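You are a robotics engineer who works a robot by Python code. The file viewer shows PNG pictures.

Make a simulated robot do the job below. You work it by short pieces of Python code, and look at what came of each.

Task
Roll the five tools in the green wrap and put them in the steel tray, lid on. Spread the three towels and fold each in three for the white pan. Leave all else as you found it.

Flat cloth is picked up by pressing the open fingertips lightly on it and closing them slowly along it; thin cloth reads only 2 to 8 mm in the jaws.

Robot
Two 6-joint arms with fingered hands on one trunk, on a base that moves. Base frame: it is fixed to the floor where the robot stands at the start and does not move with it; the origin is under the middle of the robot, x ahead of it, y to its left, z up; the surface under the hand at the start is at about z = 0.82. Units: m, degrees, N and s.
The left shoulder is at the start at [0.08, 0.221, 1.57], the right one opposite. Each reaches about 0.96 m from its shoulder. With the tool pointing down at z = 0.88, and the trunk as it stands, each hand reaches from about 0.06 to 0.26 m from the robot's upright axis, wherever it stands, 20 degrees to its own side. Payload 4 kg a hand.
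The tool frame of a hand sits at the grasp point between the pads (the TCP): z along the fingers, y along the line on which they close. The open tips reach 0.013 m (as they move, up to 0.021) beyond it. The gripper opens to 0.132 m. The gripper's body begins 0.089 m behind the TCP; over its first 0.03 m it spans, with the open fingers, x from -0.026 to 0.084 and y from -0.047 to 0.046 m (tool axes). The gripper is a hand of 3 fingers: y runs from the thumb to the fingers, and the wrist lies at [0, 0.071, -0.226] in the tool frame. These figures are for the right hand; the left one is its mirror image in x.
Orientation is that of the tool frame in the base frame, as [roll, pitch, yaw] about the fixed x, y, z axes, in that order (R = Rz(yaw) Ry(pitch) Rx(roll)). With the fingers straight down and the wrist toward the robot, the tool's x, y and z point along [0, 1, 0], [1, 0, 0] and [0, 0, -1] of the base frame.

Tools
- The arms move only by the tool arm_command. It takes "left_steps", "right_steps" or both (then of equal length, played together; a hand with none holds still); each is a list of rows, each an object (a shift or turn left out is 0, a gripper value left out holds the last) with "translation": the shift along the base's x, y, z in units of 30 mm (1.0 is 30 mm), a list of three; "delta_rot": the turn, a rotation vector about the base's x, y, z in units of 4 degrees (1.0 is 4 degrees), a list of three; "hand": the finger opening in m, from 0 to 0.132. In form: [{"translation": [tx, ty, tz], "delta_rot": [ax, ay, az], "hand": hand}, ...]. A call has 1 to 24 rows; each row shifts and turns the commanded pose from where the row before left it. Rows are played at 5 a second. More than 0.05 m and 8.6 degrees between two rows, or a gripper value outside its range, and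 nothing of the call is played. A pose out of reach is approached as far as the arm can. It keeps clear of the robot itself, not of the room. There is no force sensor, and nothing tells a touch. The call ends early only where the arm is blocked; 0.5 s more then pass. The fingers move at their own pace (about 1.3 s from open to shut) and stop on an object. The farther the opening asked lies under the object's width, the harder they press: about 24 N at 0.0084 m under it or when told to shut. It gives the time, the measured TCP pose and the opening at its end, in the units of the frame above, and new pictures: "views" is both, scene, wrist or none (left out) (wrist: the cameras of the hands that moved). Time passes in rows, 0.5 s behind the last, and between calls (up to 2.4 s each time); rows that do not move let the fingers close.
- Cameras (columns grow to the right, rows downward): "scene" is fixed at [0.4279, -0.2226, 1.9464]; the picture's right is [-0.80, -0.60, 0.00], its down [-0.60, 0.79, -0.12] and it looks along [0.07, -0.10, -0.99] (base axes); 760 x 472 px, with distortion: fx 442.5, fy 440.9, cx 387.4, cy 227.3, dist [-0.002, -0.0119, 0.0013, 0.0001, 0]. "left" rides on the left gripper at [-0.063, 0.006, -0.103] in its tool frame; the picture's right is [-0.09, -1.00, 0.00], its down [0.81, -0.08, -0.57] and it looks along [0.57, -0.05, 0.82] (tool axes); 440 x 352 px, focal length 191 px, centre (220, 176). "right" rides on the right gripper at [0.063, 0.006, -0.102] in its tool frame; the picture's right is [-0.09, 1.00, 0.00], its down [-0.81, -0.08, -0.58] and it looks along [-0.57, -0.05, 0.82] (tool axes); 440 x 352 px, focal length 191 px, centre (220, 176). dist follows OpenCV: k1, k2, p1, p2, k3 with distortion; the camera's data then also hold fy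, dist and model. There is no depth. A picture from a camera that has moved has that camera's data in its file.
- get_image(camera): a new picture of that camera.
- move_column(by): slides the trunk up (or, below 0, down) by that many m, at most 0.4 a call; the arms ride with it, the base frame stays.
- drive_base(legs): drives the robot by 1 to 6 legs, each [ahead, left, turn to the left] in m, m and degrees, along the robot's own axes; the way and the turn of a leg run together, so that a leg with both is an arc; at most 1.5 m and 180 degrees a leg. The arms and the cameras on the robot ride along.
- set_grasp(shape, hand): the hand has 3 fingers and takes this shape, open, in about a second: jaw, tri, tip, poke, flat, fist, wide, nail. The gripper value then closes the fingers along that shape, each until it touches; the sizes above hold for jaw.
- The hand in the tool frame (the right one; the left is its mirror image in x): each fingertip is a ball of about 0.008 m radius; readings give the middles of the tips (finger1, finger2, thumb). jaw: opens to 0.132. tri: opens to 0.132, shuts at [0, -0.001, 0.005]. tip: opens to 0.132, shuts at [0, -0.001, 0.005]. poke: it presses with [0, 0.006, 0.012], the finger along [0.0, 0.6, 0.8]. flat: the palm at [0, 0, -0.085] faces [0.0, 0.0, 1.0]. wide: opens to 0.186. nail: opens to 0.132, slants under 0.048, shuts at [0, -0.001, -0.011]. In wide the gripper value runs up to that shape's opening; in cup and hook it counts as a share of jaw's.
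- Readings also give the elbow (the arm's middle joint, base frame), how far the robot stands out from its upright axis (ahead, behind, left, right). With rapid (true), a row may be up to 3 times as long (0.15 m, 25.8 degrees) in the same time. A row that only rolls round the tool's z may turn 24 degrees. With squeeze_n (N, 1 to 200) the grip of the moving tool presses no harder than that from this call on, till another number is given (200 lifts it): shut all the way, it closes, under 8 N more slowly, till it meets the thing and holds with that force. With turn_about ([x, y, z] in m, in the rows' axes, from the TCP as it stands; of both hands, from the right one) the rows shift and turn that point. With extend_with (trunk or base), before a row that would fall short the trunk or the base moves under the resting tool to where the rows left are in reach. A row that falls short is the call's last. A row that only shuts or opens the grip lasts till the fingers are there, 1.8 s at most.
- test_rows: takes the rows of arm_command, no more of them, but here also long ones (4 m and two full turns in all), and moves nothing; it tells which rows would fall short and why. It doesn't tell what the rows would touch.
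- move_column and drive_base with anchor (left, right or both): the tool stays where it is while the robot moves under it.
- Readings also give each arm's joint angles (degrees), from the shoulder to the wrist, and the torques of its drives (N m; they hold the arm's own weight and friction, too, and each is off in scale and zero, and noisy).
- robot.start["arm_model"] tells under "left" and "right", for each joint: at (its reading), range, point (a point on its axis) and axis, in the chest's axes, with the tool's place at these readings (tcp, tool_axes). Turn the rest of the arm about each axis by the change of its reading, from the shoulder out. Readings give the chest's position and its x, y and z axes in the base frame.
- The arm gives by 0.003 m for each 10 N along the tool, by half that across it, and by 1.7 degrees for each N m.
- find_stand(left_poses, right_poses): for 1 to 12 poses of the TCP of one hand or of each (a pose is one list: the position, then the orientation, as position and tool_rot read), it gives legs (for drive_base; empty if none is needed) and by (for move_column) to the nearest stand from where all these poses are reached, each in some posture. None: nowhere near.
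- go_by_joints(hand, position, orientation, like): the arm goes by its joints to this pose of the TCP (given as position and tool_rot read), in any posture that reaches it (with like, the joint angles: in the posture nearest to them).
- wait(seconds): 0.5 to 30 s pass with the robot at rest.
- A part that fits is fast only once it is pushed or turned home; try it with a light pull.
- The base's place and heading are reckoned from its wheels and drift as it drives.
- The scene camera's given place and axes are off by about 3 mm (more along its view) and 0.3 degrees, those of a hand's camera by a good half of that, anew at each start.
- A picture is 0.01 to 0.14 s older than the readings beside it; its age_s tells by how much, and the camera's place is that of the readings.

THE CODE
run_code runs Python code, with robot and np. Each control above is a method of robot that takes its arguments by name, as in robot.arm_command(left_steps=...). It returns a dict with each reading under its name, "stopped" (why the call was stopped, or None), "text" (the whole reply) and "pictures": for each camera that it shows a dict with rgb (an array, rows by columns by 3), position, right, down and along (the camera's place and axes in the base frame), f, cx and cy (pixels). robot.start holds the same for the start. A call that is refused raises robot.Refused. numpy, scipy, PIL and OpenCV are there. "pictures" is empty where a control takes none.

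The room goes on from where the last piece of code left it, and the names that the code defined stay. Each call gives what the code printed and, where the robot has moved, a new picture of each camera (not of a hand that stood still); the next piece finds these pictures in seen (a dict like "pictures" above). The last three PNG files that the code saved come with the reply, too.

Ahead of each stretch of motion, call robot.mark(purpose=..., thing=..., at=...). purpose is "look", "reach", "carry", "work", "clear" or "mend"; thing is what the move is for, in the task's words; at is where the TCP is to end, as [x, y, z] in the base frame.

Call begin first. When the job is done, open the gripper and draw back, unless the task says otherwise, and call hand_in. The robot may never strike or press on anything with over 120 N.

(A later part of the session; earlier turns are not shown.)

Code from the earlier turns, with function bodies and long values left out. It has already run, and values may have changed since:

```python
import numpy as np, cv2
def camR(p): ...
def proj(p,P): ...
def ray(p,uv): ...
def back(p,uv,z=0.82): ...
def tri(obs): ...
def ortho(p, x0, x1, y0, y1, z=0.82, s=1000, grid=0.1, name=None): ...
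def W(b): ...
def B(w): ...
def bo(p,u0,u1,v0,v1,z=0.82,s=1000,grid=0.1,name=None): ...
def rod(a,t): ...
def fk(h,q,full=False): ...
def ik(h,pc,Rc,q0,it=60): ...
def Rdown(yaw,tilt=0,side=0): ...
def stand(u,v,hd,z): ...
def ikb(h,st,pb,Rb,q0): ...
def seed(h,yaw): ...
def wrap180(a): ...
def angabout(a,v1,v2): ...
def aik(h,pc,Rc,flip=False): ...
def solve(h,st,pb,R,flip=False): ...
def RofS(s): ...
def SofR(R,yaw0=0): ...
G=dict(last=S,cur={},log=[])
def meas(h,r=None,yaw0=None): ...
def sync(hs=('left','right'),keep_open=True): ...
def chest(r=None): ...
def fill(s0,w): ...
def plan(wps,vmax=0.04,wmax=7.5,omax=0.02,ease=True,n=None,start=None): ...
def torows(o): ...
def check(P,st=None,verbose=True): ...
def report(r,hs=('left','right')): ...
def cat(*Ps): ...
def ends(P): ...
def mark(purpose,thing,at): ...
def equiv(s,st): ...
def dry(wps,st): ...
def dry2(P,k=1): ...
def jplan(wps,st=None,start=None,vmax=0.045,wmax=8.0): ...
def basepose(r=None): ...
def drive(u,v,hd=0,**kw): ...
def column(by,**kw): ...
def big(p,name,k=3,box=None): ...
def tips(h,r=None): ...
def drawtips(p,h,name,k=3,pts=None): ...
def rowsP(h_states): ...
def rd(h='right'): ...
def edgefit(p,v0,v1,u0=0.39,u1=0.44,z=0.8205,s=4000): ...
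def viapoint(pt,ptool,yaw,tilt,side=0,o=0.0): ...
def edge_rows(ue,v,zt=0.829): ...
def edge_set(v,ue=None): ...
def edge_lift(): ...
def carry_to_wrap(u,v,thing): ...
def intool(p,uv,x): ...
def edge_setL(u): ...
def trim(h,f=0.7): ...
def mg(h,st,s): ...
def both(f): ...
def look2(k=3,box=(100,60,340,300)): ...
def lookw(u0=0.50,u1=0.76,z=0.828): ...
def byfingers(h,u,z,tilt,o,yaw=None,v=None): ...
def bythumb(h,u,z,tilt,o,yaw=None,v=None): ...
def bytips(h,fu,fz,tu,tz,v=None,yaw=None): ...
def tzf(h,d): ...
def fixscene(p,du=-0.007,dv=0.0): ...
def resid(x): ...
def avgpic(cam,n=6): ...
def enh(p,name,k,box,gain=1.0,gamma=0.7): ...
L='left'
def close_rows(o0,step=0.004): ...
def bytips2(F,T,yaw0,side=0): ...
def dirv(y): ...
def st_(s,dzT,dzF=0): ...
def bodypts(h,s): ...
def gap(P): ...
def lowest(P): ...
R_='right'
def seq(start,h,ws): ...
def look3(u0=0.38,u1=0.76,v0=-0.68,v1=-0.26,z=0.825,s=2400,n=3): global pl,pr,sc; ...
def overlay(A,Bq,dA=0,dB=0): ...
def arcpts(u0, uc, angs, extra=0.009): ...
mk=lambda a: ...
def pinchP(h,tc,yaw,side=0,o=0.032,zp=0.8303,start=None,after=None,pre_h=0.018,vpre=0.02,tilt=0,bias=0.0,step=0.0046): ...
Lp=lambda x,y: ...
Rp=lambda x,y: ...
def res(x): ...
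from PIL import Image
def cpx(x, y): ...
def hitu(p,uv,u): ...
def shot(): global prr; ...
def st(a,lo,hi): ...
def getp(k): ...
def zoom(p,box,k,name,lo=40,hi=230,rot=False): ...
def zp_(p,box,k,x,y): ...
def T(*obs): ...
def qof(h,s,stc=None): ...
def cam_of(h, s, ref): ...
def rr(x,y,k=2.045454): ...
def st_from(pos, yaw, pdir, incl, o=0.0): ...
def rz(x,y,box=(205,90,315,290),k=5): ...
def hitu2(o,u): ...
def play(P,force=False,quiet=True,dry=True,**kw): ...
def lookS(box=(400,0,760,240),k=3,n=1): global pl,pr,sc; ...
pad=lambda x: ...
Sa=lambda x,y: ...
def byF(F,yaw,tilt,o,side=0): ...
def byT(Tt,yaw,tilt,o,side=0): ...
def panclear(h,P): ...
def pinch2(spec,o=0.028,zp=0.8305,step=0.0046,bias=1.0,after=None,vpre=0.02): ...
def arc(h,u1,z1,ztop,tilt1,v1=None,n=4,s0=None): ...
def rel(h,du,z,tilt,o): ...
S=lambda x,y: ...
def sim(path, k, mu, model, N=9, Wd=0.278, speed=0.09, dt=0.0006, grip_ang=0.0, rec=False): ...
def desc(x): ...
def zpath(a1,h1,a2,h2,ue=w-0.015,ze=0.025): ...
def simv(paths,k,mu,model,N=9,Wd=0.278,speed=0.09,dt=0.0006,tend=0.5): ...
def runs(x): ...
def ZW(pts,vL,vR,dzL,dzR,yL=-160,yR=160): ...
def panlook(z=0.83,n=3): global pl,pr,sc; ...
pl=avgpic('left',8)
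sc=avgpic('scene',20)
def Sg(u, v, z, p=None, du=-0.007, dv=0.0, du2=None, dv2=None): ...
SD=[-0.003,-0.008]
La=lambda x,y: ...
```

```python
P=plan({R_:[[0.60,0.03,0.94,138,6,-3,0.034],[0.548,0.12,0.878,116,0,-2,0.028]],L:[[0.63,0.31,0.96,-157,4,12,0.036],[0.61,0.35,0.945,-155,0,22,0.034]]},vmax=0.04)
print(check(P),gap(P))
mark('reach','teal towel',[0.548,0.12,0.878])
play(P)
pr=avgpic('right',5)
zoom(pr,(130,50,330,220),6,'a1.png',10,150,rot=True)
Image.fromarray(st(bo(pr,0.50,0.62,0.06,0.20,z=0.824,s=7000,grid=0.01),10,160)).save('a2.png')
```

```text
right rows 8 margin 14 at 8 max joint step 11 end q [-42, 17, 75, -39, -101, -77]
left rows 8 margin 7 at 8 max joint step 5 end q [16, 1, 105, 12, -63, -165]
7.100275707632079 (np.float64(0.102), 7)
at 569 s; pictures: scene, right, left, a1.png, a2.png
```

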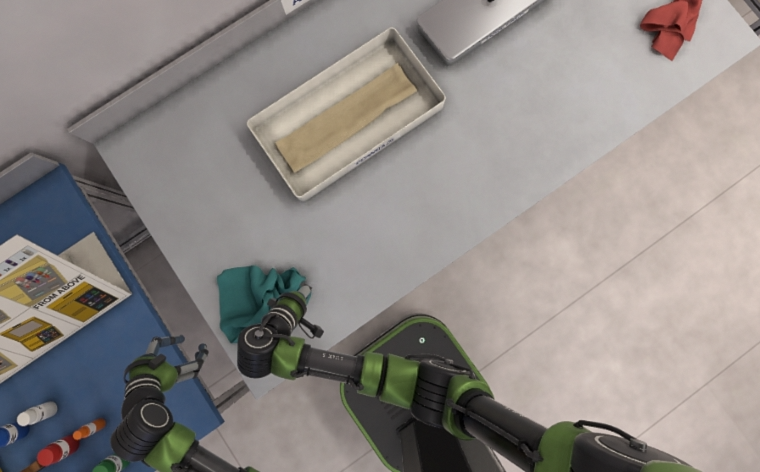

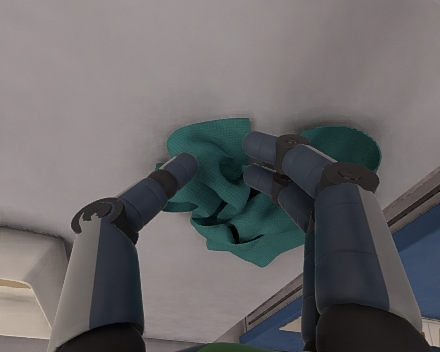

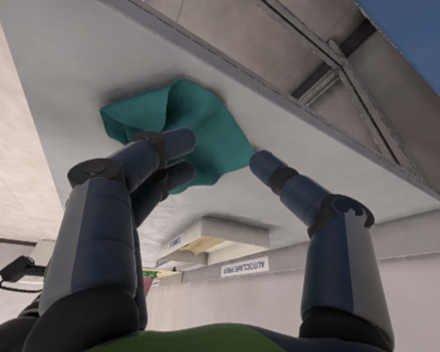

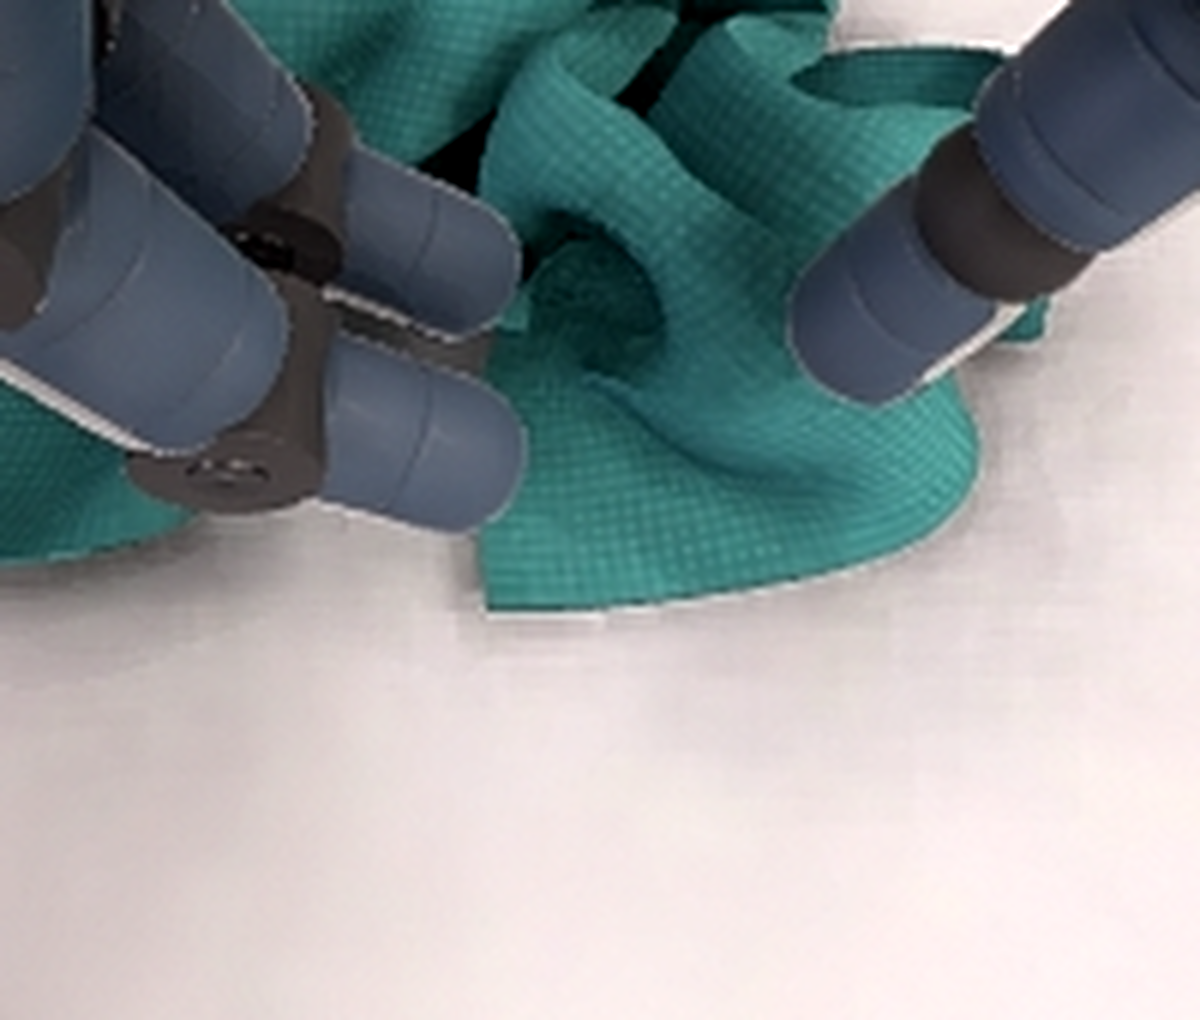

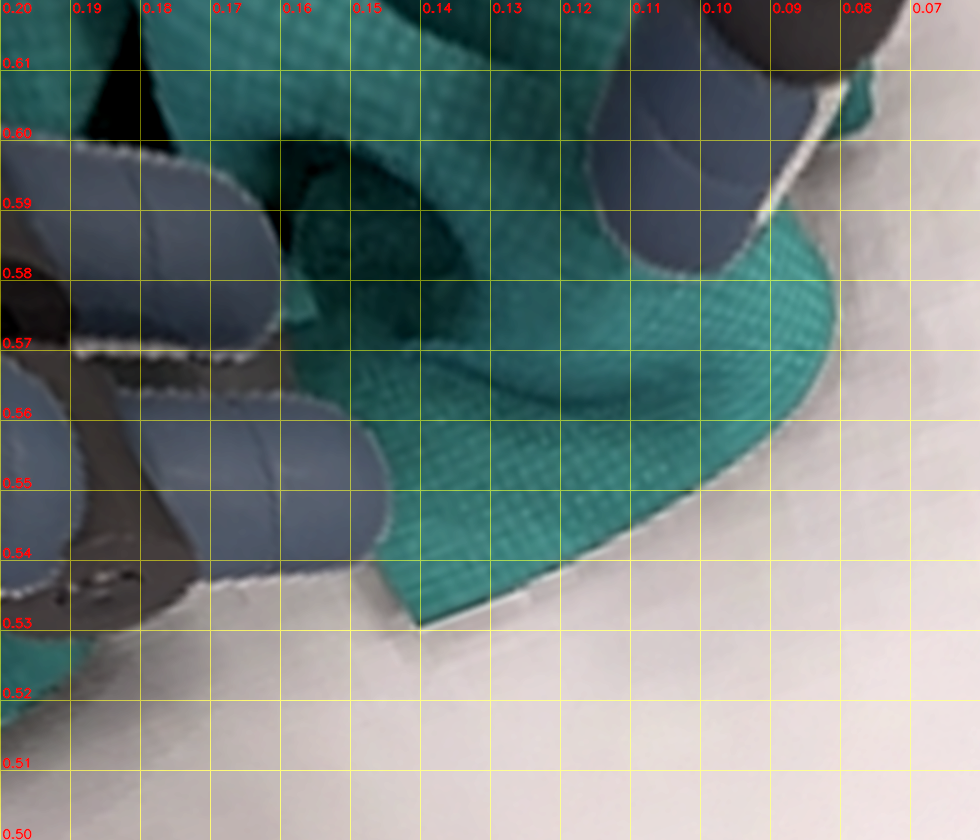

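```python
P=pinchP(R_,(0.5525,0.1235),114,o=0.027,zp=0.8305,bias=0.5,after=[dict(z=0.86,u=0.545,v=0.12,yaw=118)])
mark('reach','teal towel',[0.5525,0.1235,0.83])
play(P,squeeze_n=24)
print(meas(R_),tips(R_))
pr=avgpic('right',2)
zoom(pr,(130,50,330,220),5,'a1.png',10,150,rot=True)
```

```text
[  0.54464984   0.12002734   0.8591     117.79099977   0.1999997    0.10000061   0.0085    ] [[0.53102282 0.11927401 0.85540177]
 [0.55134949 0.13304236 0.85624976]
 [0.54684122 0.11586832 0.85881641]]
at 574 s; pictures: scene, right, a1.png
```

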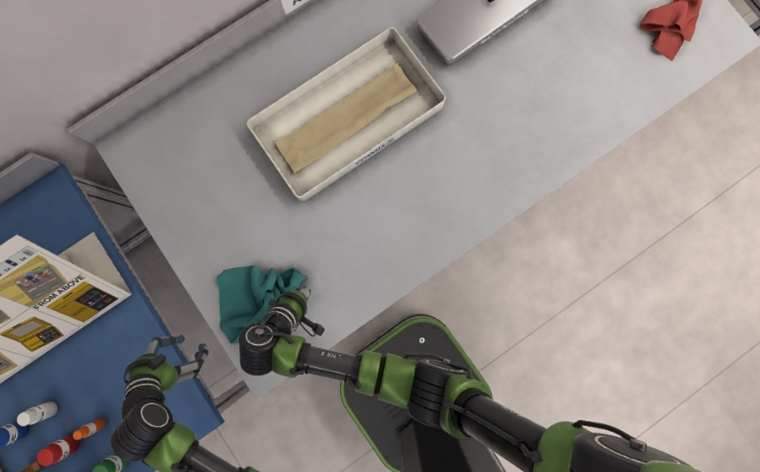

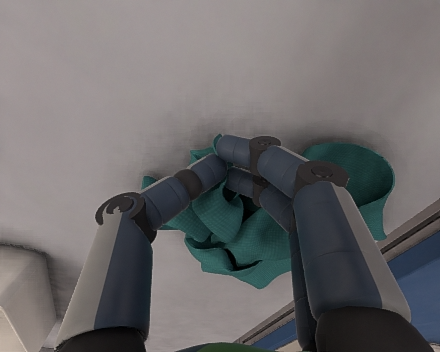

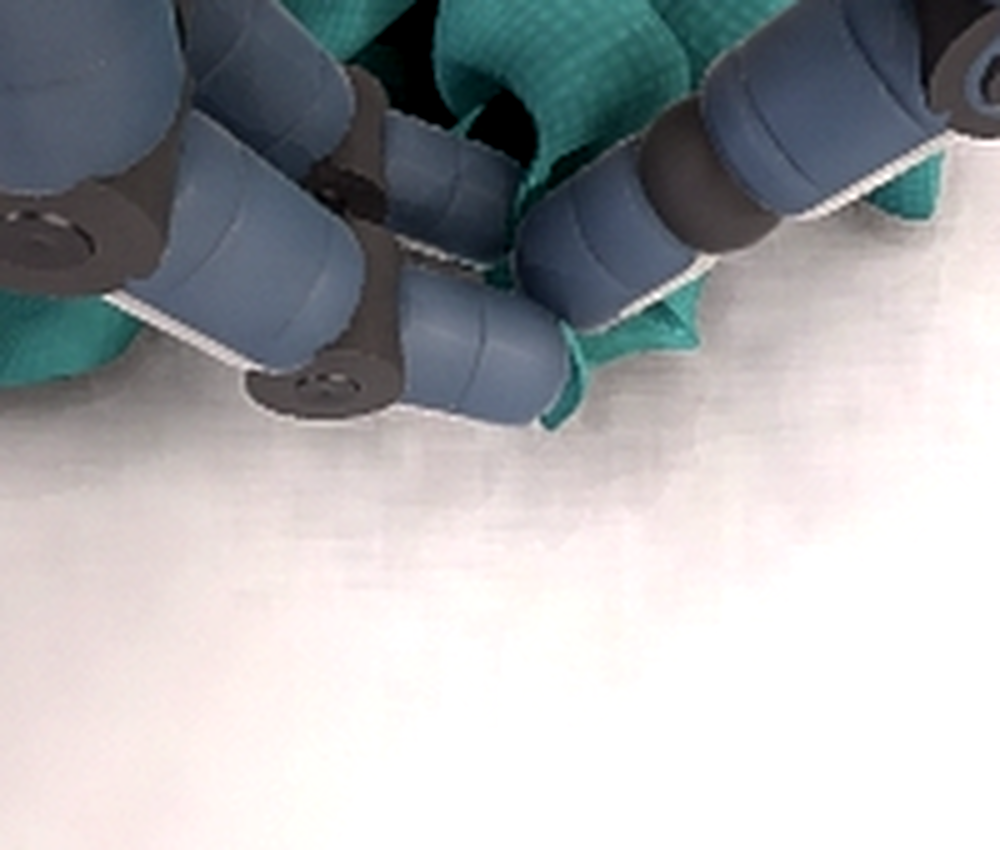

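```python
P=plan({R_:[[0.525,0.07,0.92,135,5,0,0],[0.51,-0.03,0.97,160,12,0,0]],L:[[0.595,0.33,0.94,-157,0,17,0.034],[0.565,0.27,0.92,-160,0,8,0.034]]},vmax=0.03)
print(check(P),gap(P))
mark('work','teal towel',[0.51,-0.03,0.97])
play(P)
print(meas(R_))
look3(0.42,0.80,-0.10,0.38,0.835,2200,3)
```

```text
right rows 8 margin 16 at 1 max joint step 9 end q [-32, -11, 121, -40, -76, -129]
left rows 8 margin 7 at 0 max joint step 4 end q [-3, -5, 110, -9, -65, -154]
7.427102912334135 (np.float64(0.104), 1)
[  0.5099467   -0.03126755   0.97       159.9906507   12.1          0.           0.0078    ]
at 576 s; pictures: scene, right, left, lr.png, o0.png
```

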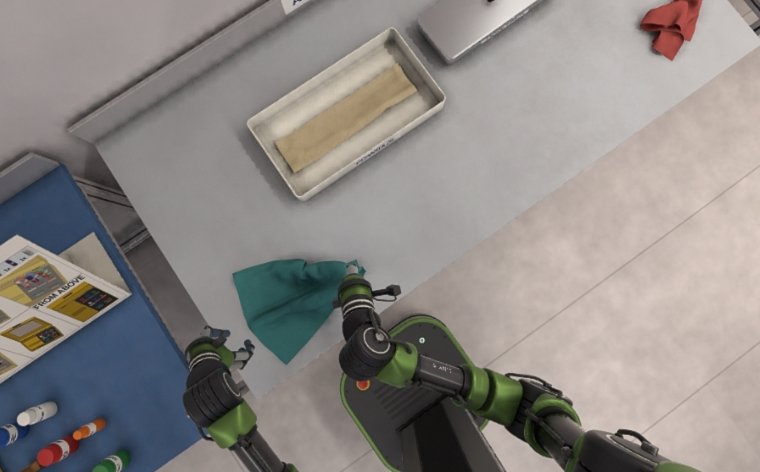

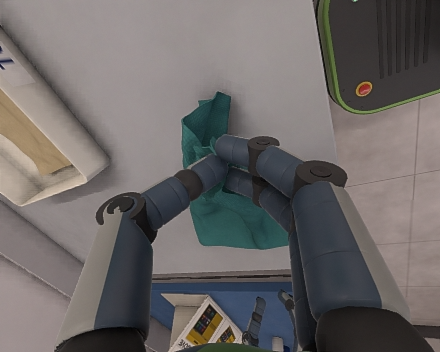

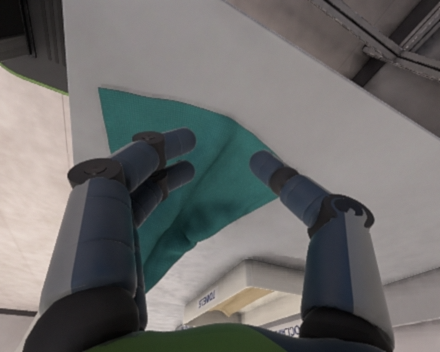

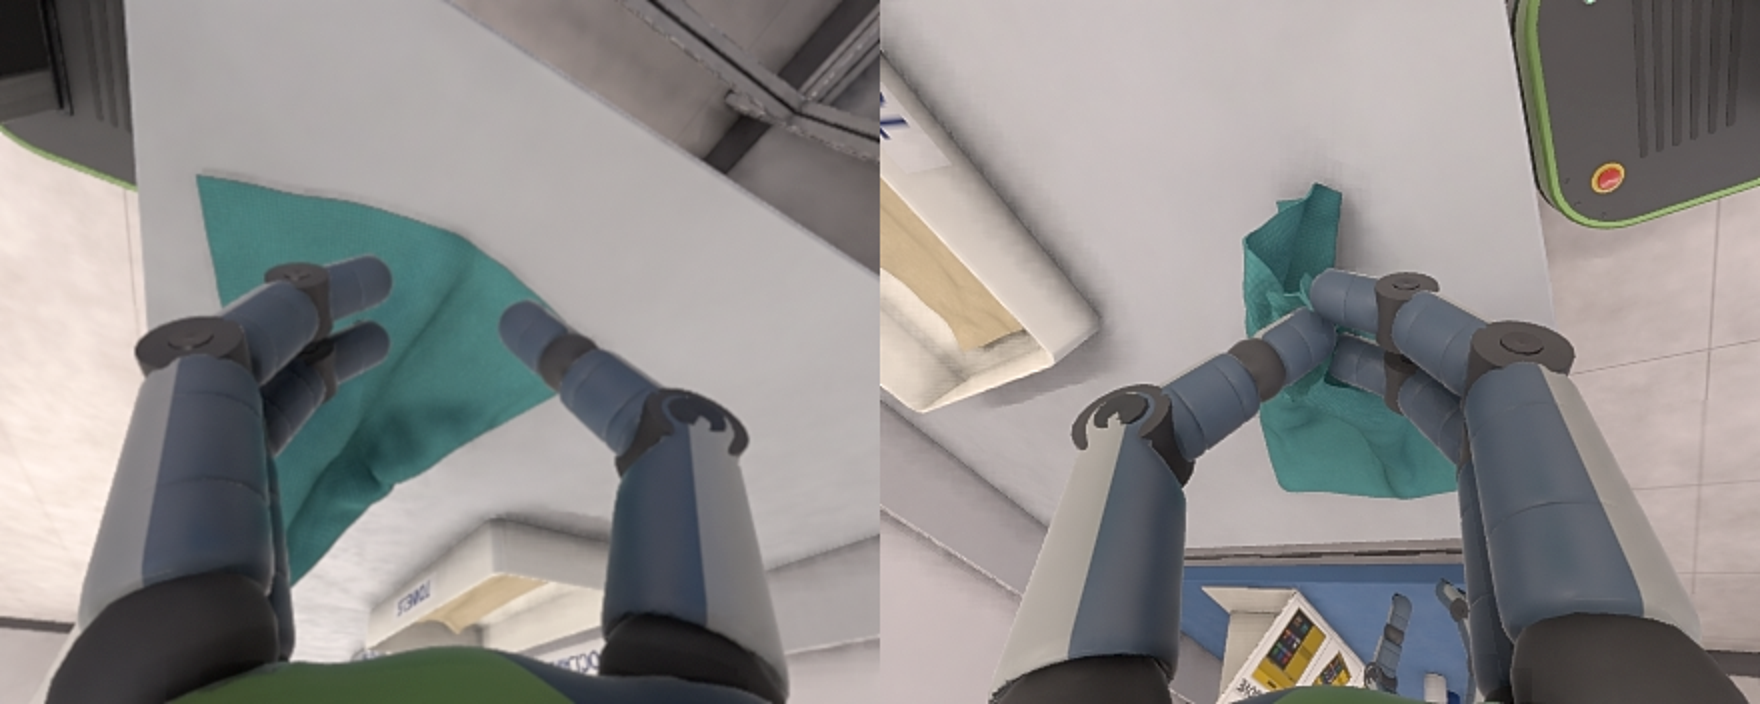

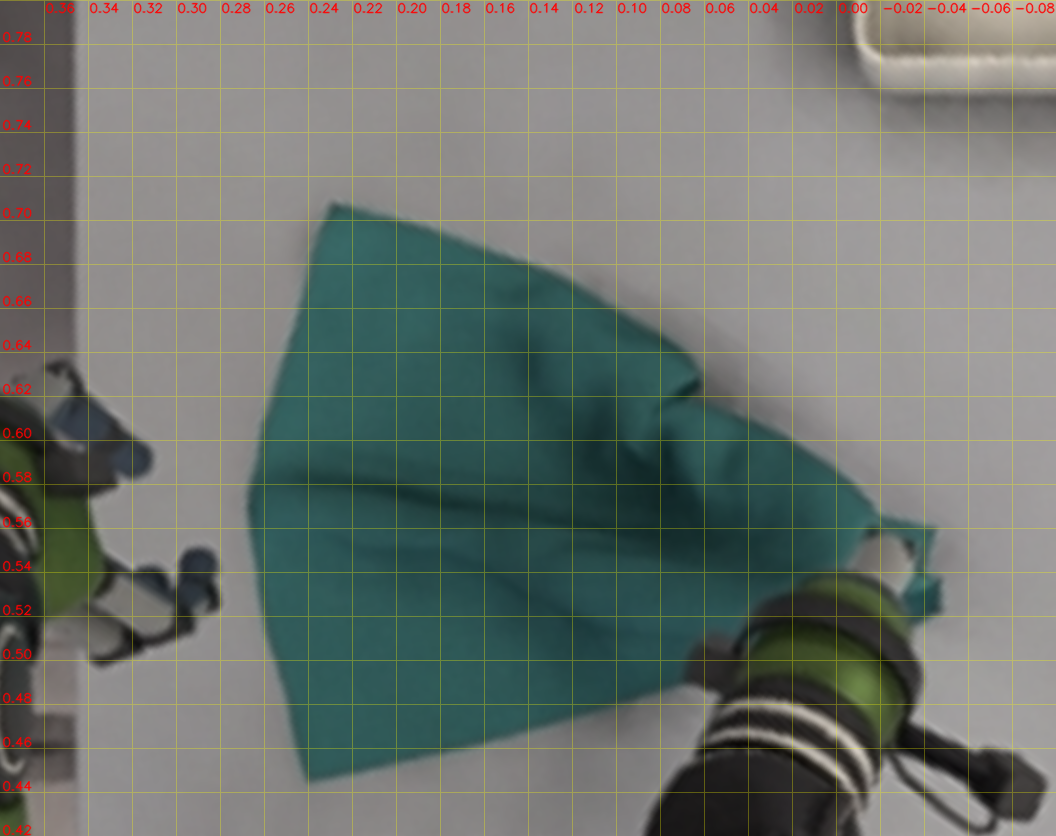

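```python
c2=B(back(*Lp(197,175),0.823)); h1=B(back(*Lp(218,300),0.823)); h2=B(back(*Lp(300,188),0.823)); print(c2,h1,h2)
az=np.degrees(np.arctan2(h2[1]-c2[1],h2[0]-c2[0])); az2=np.degrees(np.arctan2(h1[1]-c2[1],h1[0]-c2[0])); print(az,az2)
e=dirv(-77)[:2]; nrm=dirv(13)[:2]
tc=c2[:2]+0.017*e+(0.003+0.0225)*nrm; print(tc)
P=pinchP(L,tuple(tc),-166,o=0.028,zp=0.8305,bias=1.0,vpre=0.035,after=[dict(z=0.86,u=tc[0]+0.0,v=tc[1]-0.012)])
print(check(P),gap(P))
mark('reach','teal towel',[tc[0],tc[1],0.83])
play(P,squeeze_n=24)
print(meas(L),meas(R_))
```

```text
[0.4515462  0.23475204 0.823     ] [0.46561901 0.16155602 0.823     ] [0.49711208 0.24992546 0.823     ]
18.417731180709954 -79.11699703555026
[0.4802168 0.223924 ]
left rows 19 margin 18 at 0 max joint step 5 end q [-20, -15, 109, -24, -61, -142]
19.11617243425735 (np.float64(0.086), 19)
[   0.47942352    0.21185422    0.8605     -165.90952383   -0.09999985    0.10000015    0.0086    ] [  0.50985035  -0.03161499   0.97       159.81208883  12.09998129   0.10227215   0.0078    ]
at 580 s; pictures: scene, left
```

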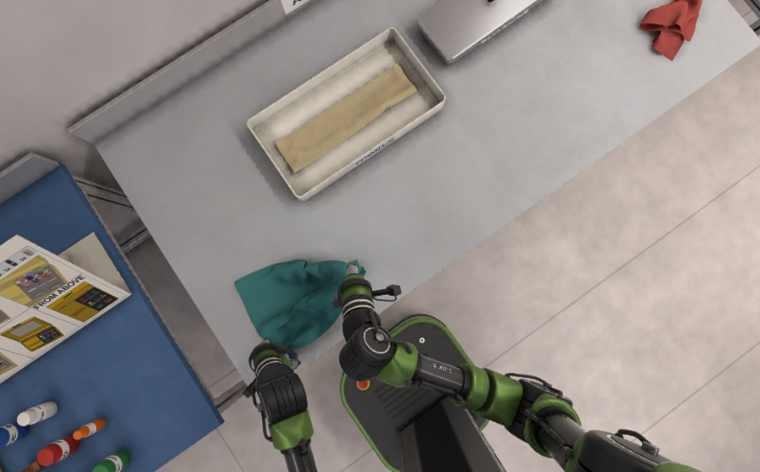

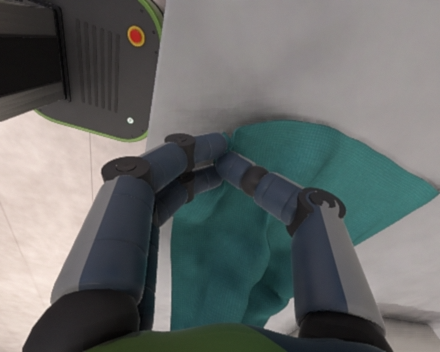

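```python
wl=[[0.53,0.222,0.98,-163,12,0,0],[0.66,0.232,1.13,-160,28,0,0]]
wr=[[0.545,-0.048,1.03,160,18,0,0],[0.66,-0.06,1.13,160,28,0,0]]
P=plan({L:wl,R_:wr},vmax=0.032); print(check(P),gap(P),np.round(np.linalg.norm(P[L][:,:3]-P[R_][:,:3],axis=1),3))
mark('work','teal towel',[0.66,-0.06,1.13])
play(P)
lookS((150,150,450,400),3.5)
```

```text
left rows 12 margin 21 at 8 max joint step 4 end q [-18, 8, 122, -37, -71, -151]
right rows 12 margin 21 at 6 max joint step 3 end q [-23, 9, 120, -41, -74, -147]
21.11885104835858 (np.float64(0.057), 12) [0.267 0.268 0.269 0.271 0.273 0.275 0.278 0.281 0.284 0.287 0.289 0.291 0.292]
at 585 s; pictures: scene, right, left, lr.png, a.png
```

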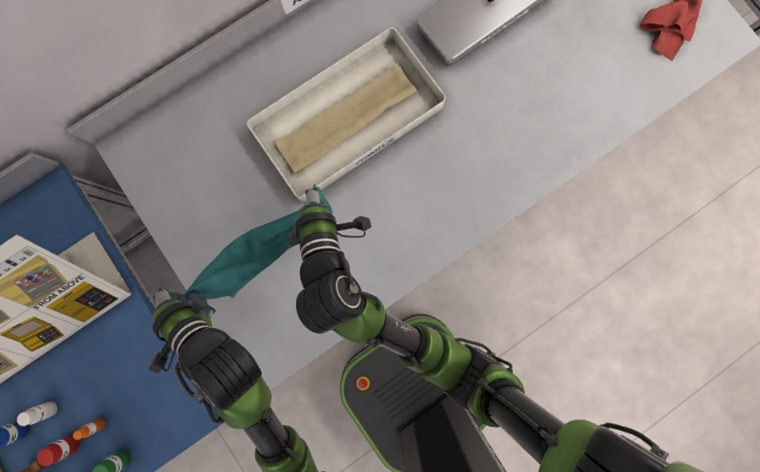

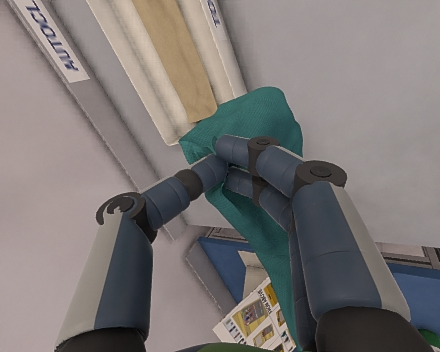

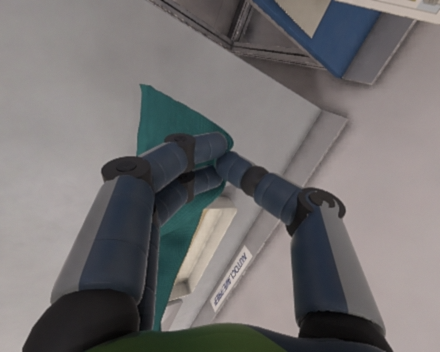

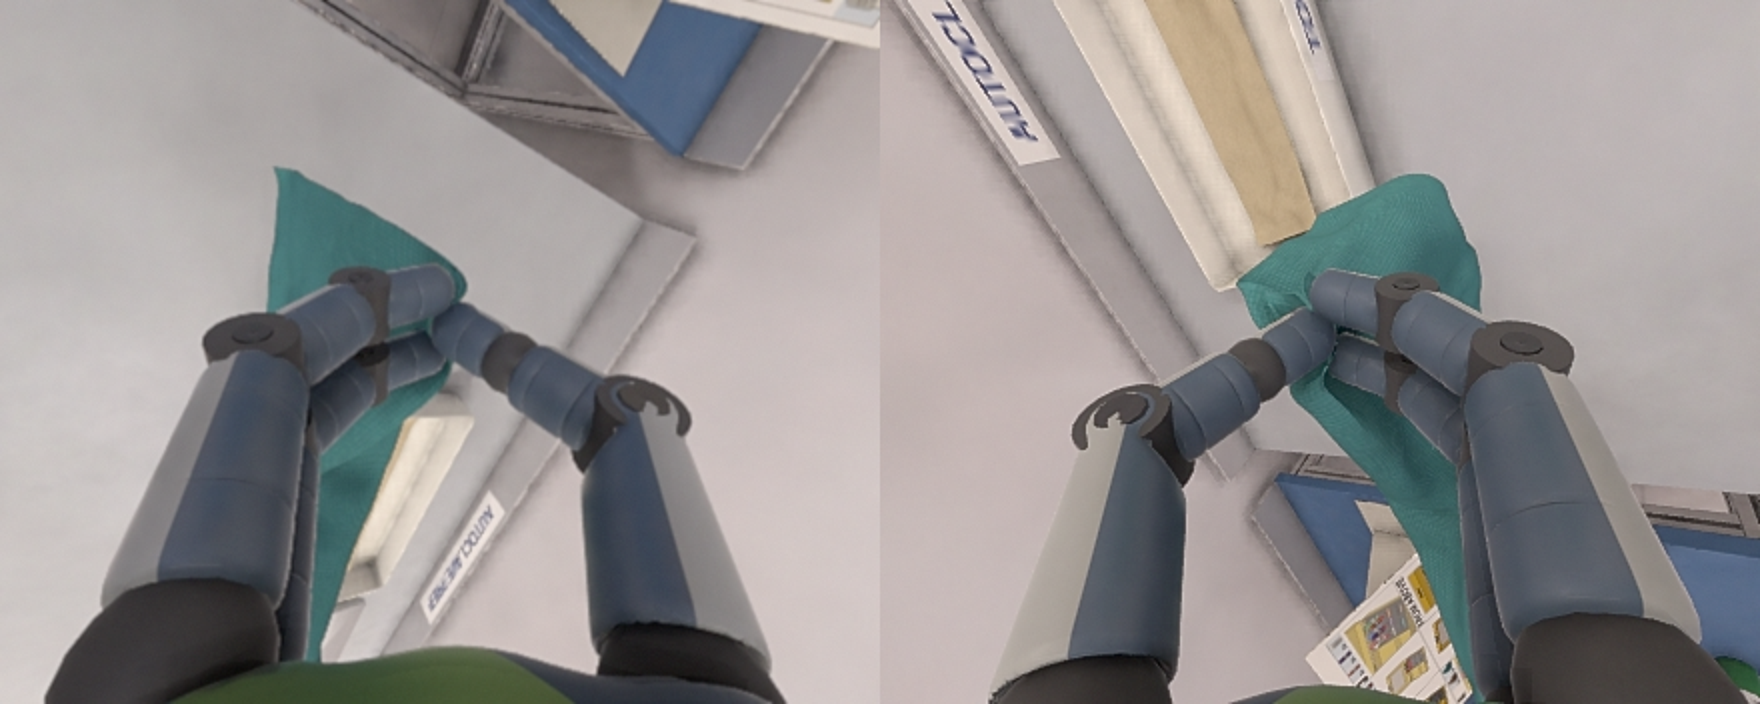

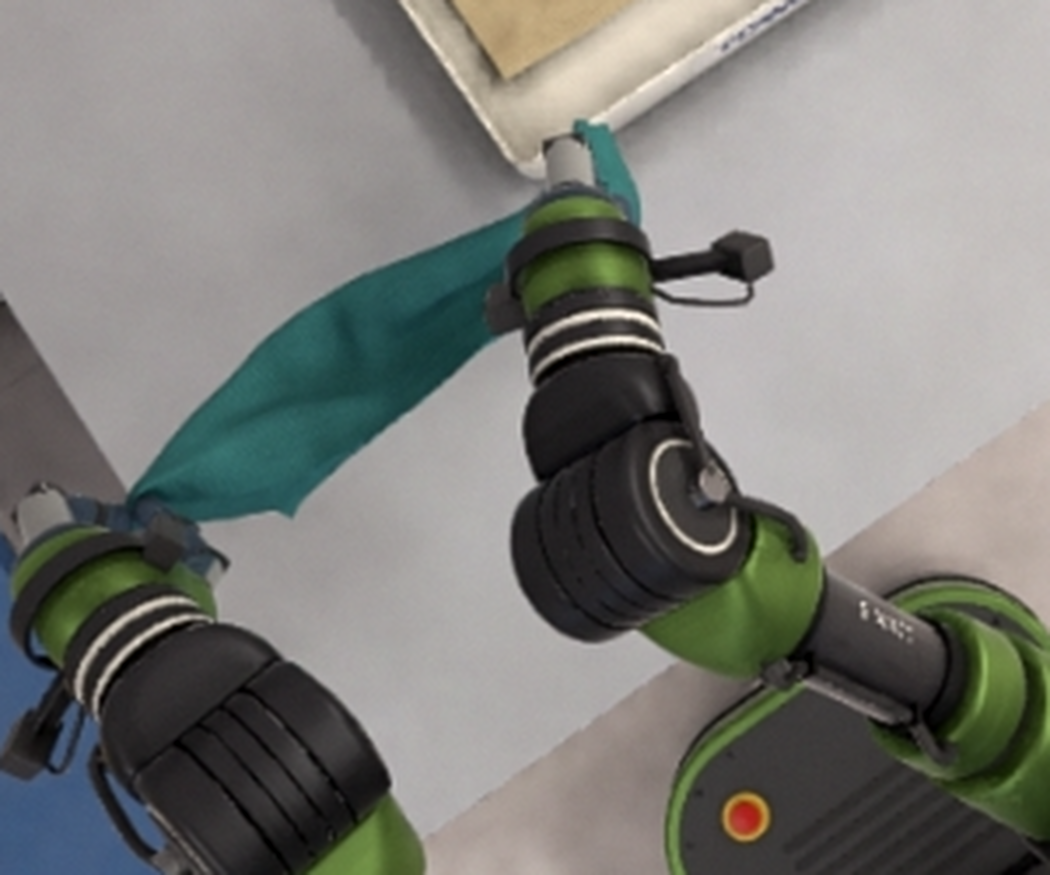

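```python
P=plan({L:[dict(v=0.242)],R_:[dict(v=-0.075)]},vmax=0.006)
mark('work','teal towel',[0.66,-0.075,1.13])
play(P)
print(meas(L),meas(R_))
lookS((150,150,450,400),3.5)
zoom(pr,(150,60,330,260),5,'a1.png',10,150)
```

```text
[   0.65863529    0.24242855    1.1285     -160.0625202    27.9999536    -0.11325697    0.0085    ] [  0.65911648  -0.07487933   1.1298     159.93725572  28.0999534   -0.11336235   0.0077    ]
at 588 s; pictures: scene, right, left, lr.png, a.png, a1.png
```

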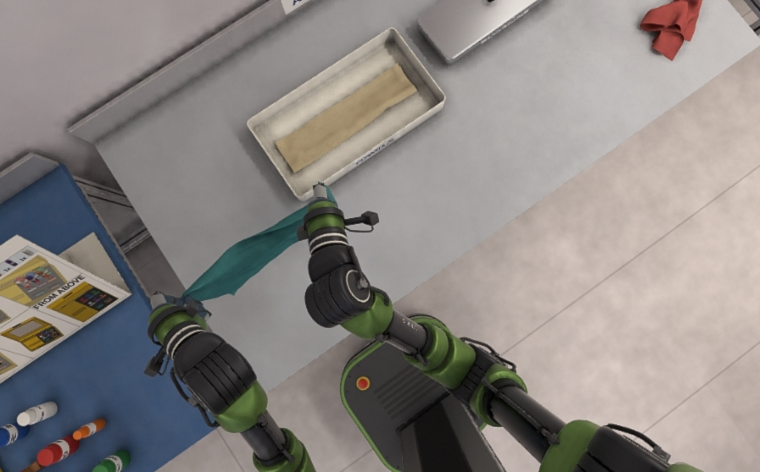

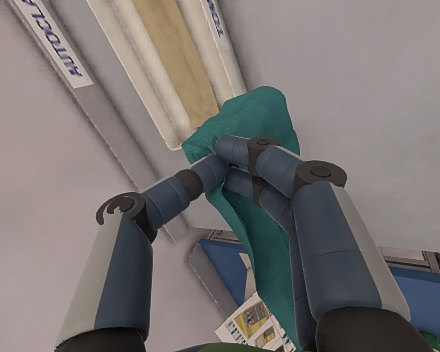

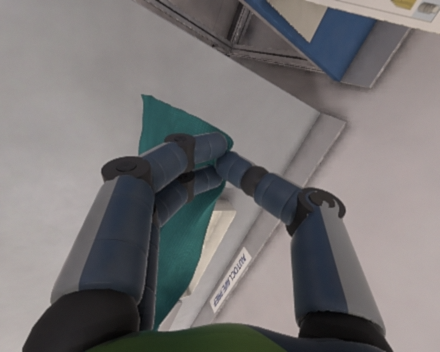

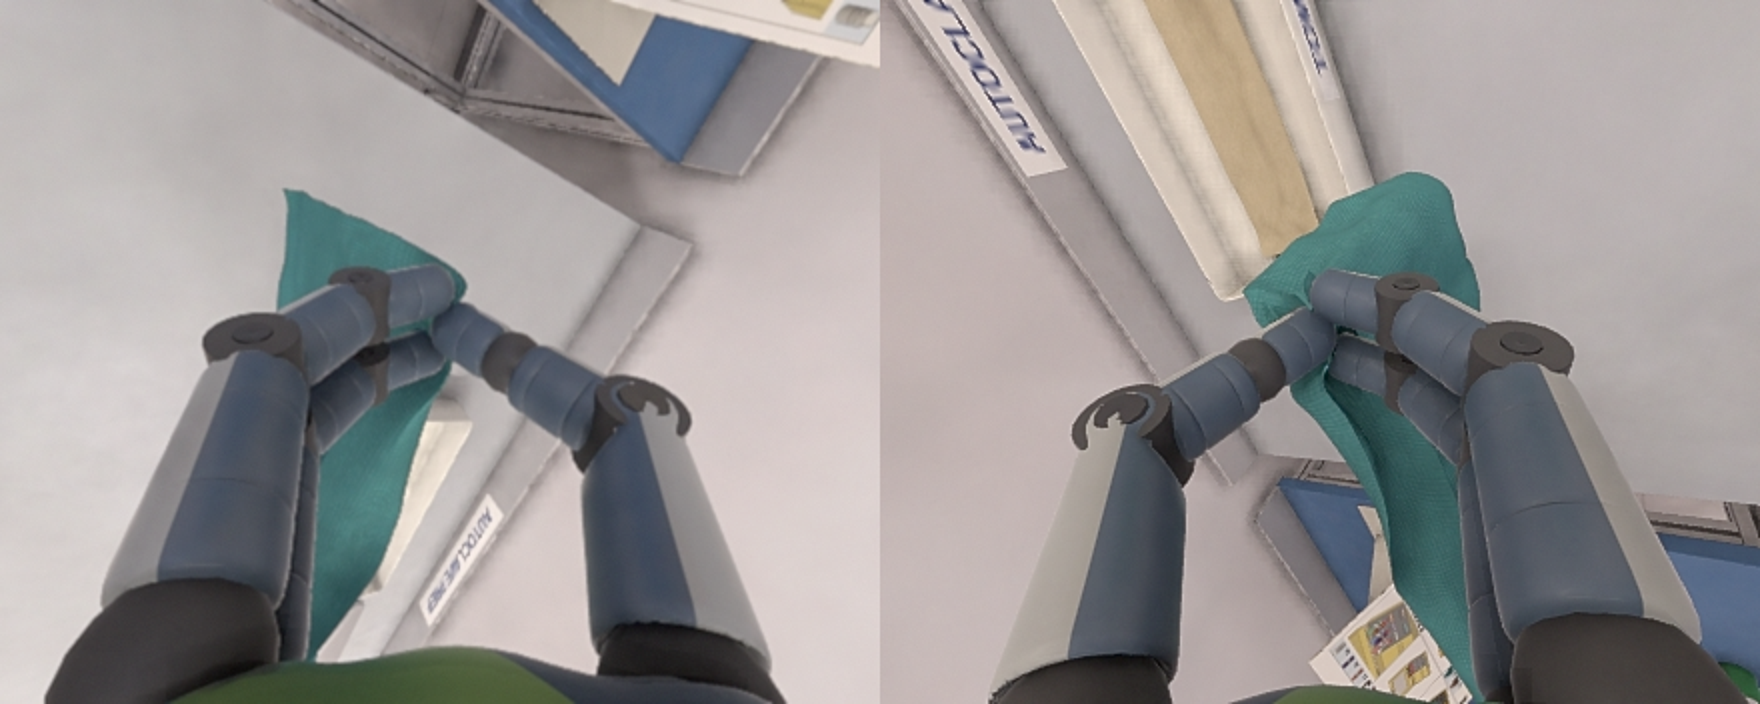

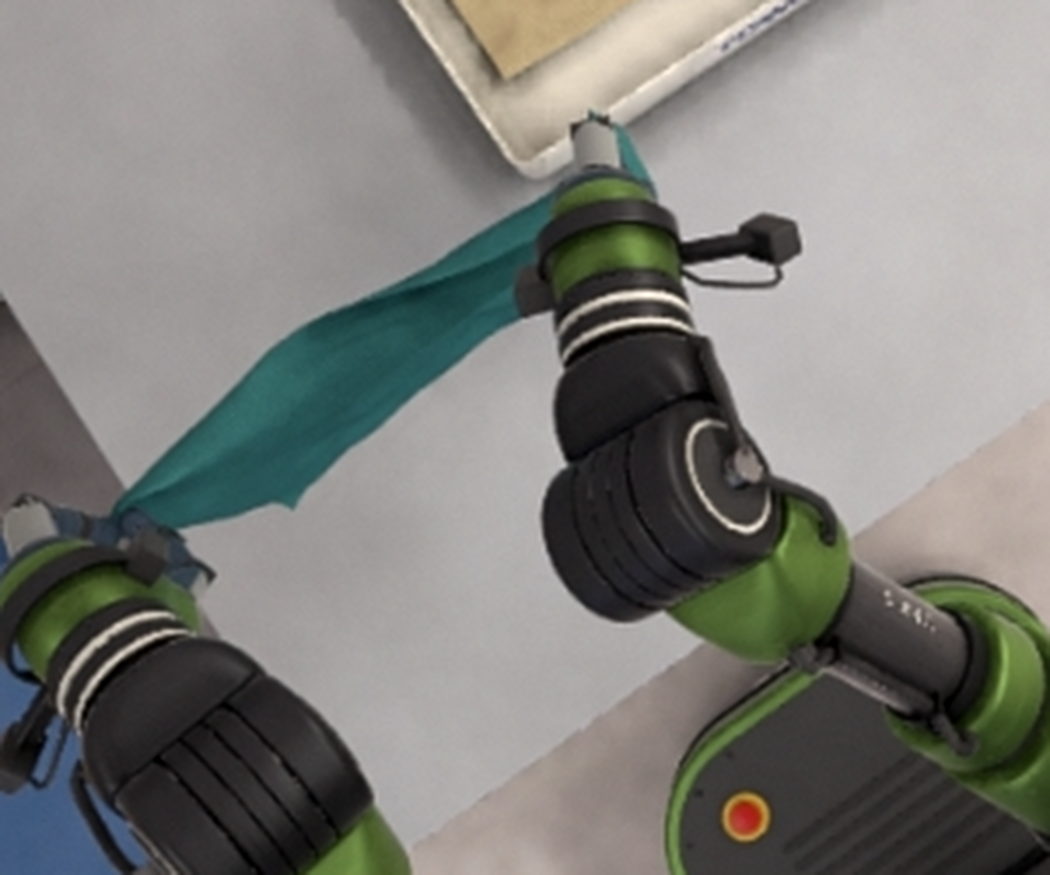

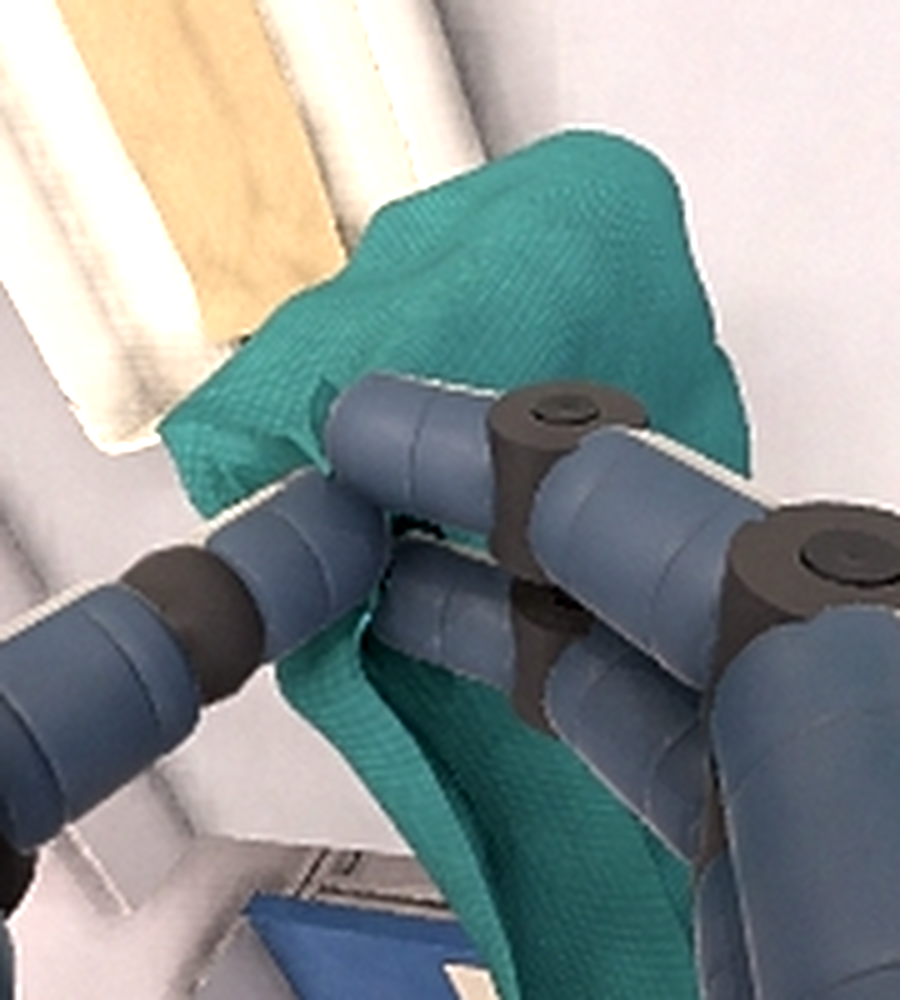

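```python
import time
print(G['cur'])
print(meas(L), meas(R_))
```

```text
{'left': array([   0.66 ,    0.242,    1.13 , -160.   ,   28.   ,    0.   ,    0.   ]), 'right': array([  0.66 ,  -0.075,   1.13 , 160.   ,  28.   ,   0.   ,   0.   ])}
[   0.65863529    0.24242855    1.1285     -160.0625202    27.9999536    -0.11325697    0.0085    ] [  0.65911648  -0.07487933   1.1298     159.93725572  28.0999534   -0.11336235   0.0077    ]
at 588 s; pictures: none, as the robot has not moved
```

```python
lookS(box=(300,0,760,300),k=3,n=1)
Image.fromarray(sc['rgb']).resize((1520,944),Image.BICUBIC).save('sc.png')
```

```text
at 588 s; pictures: lr.png, a.png, sc.png
```

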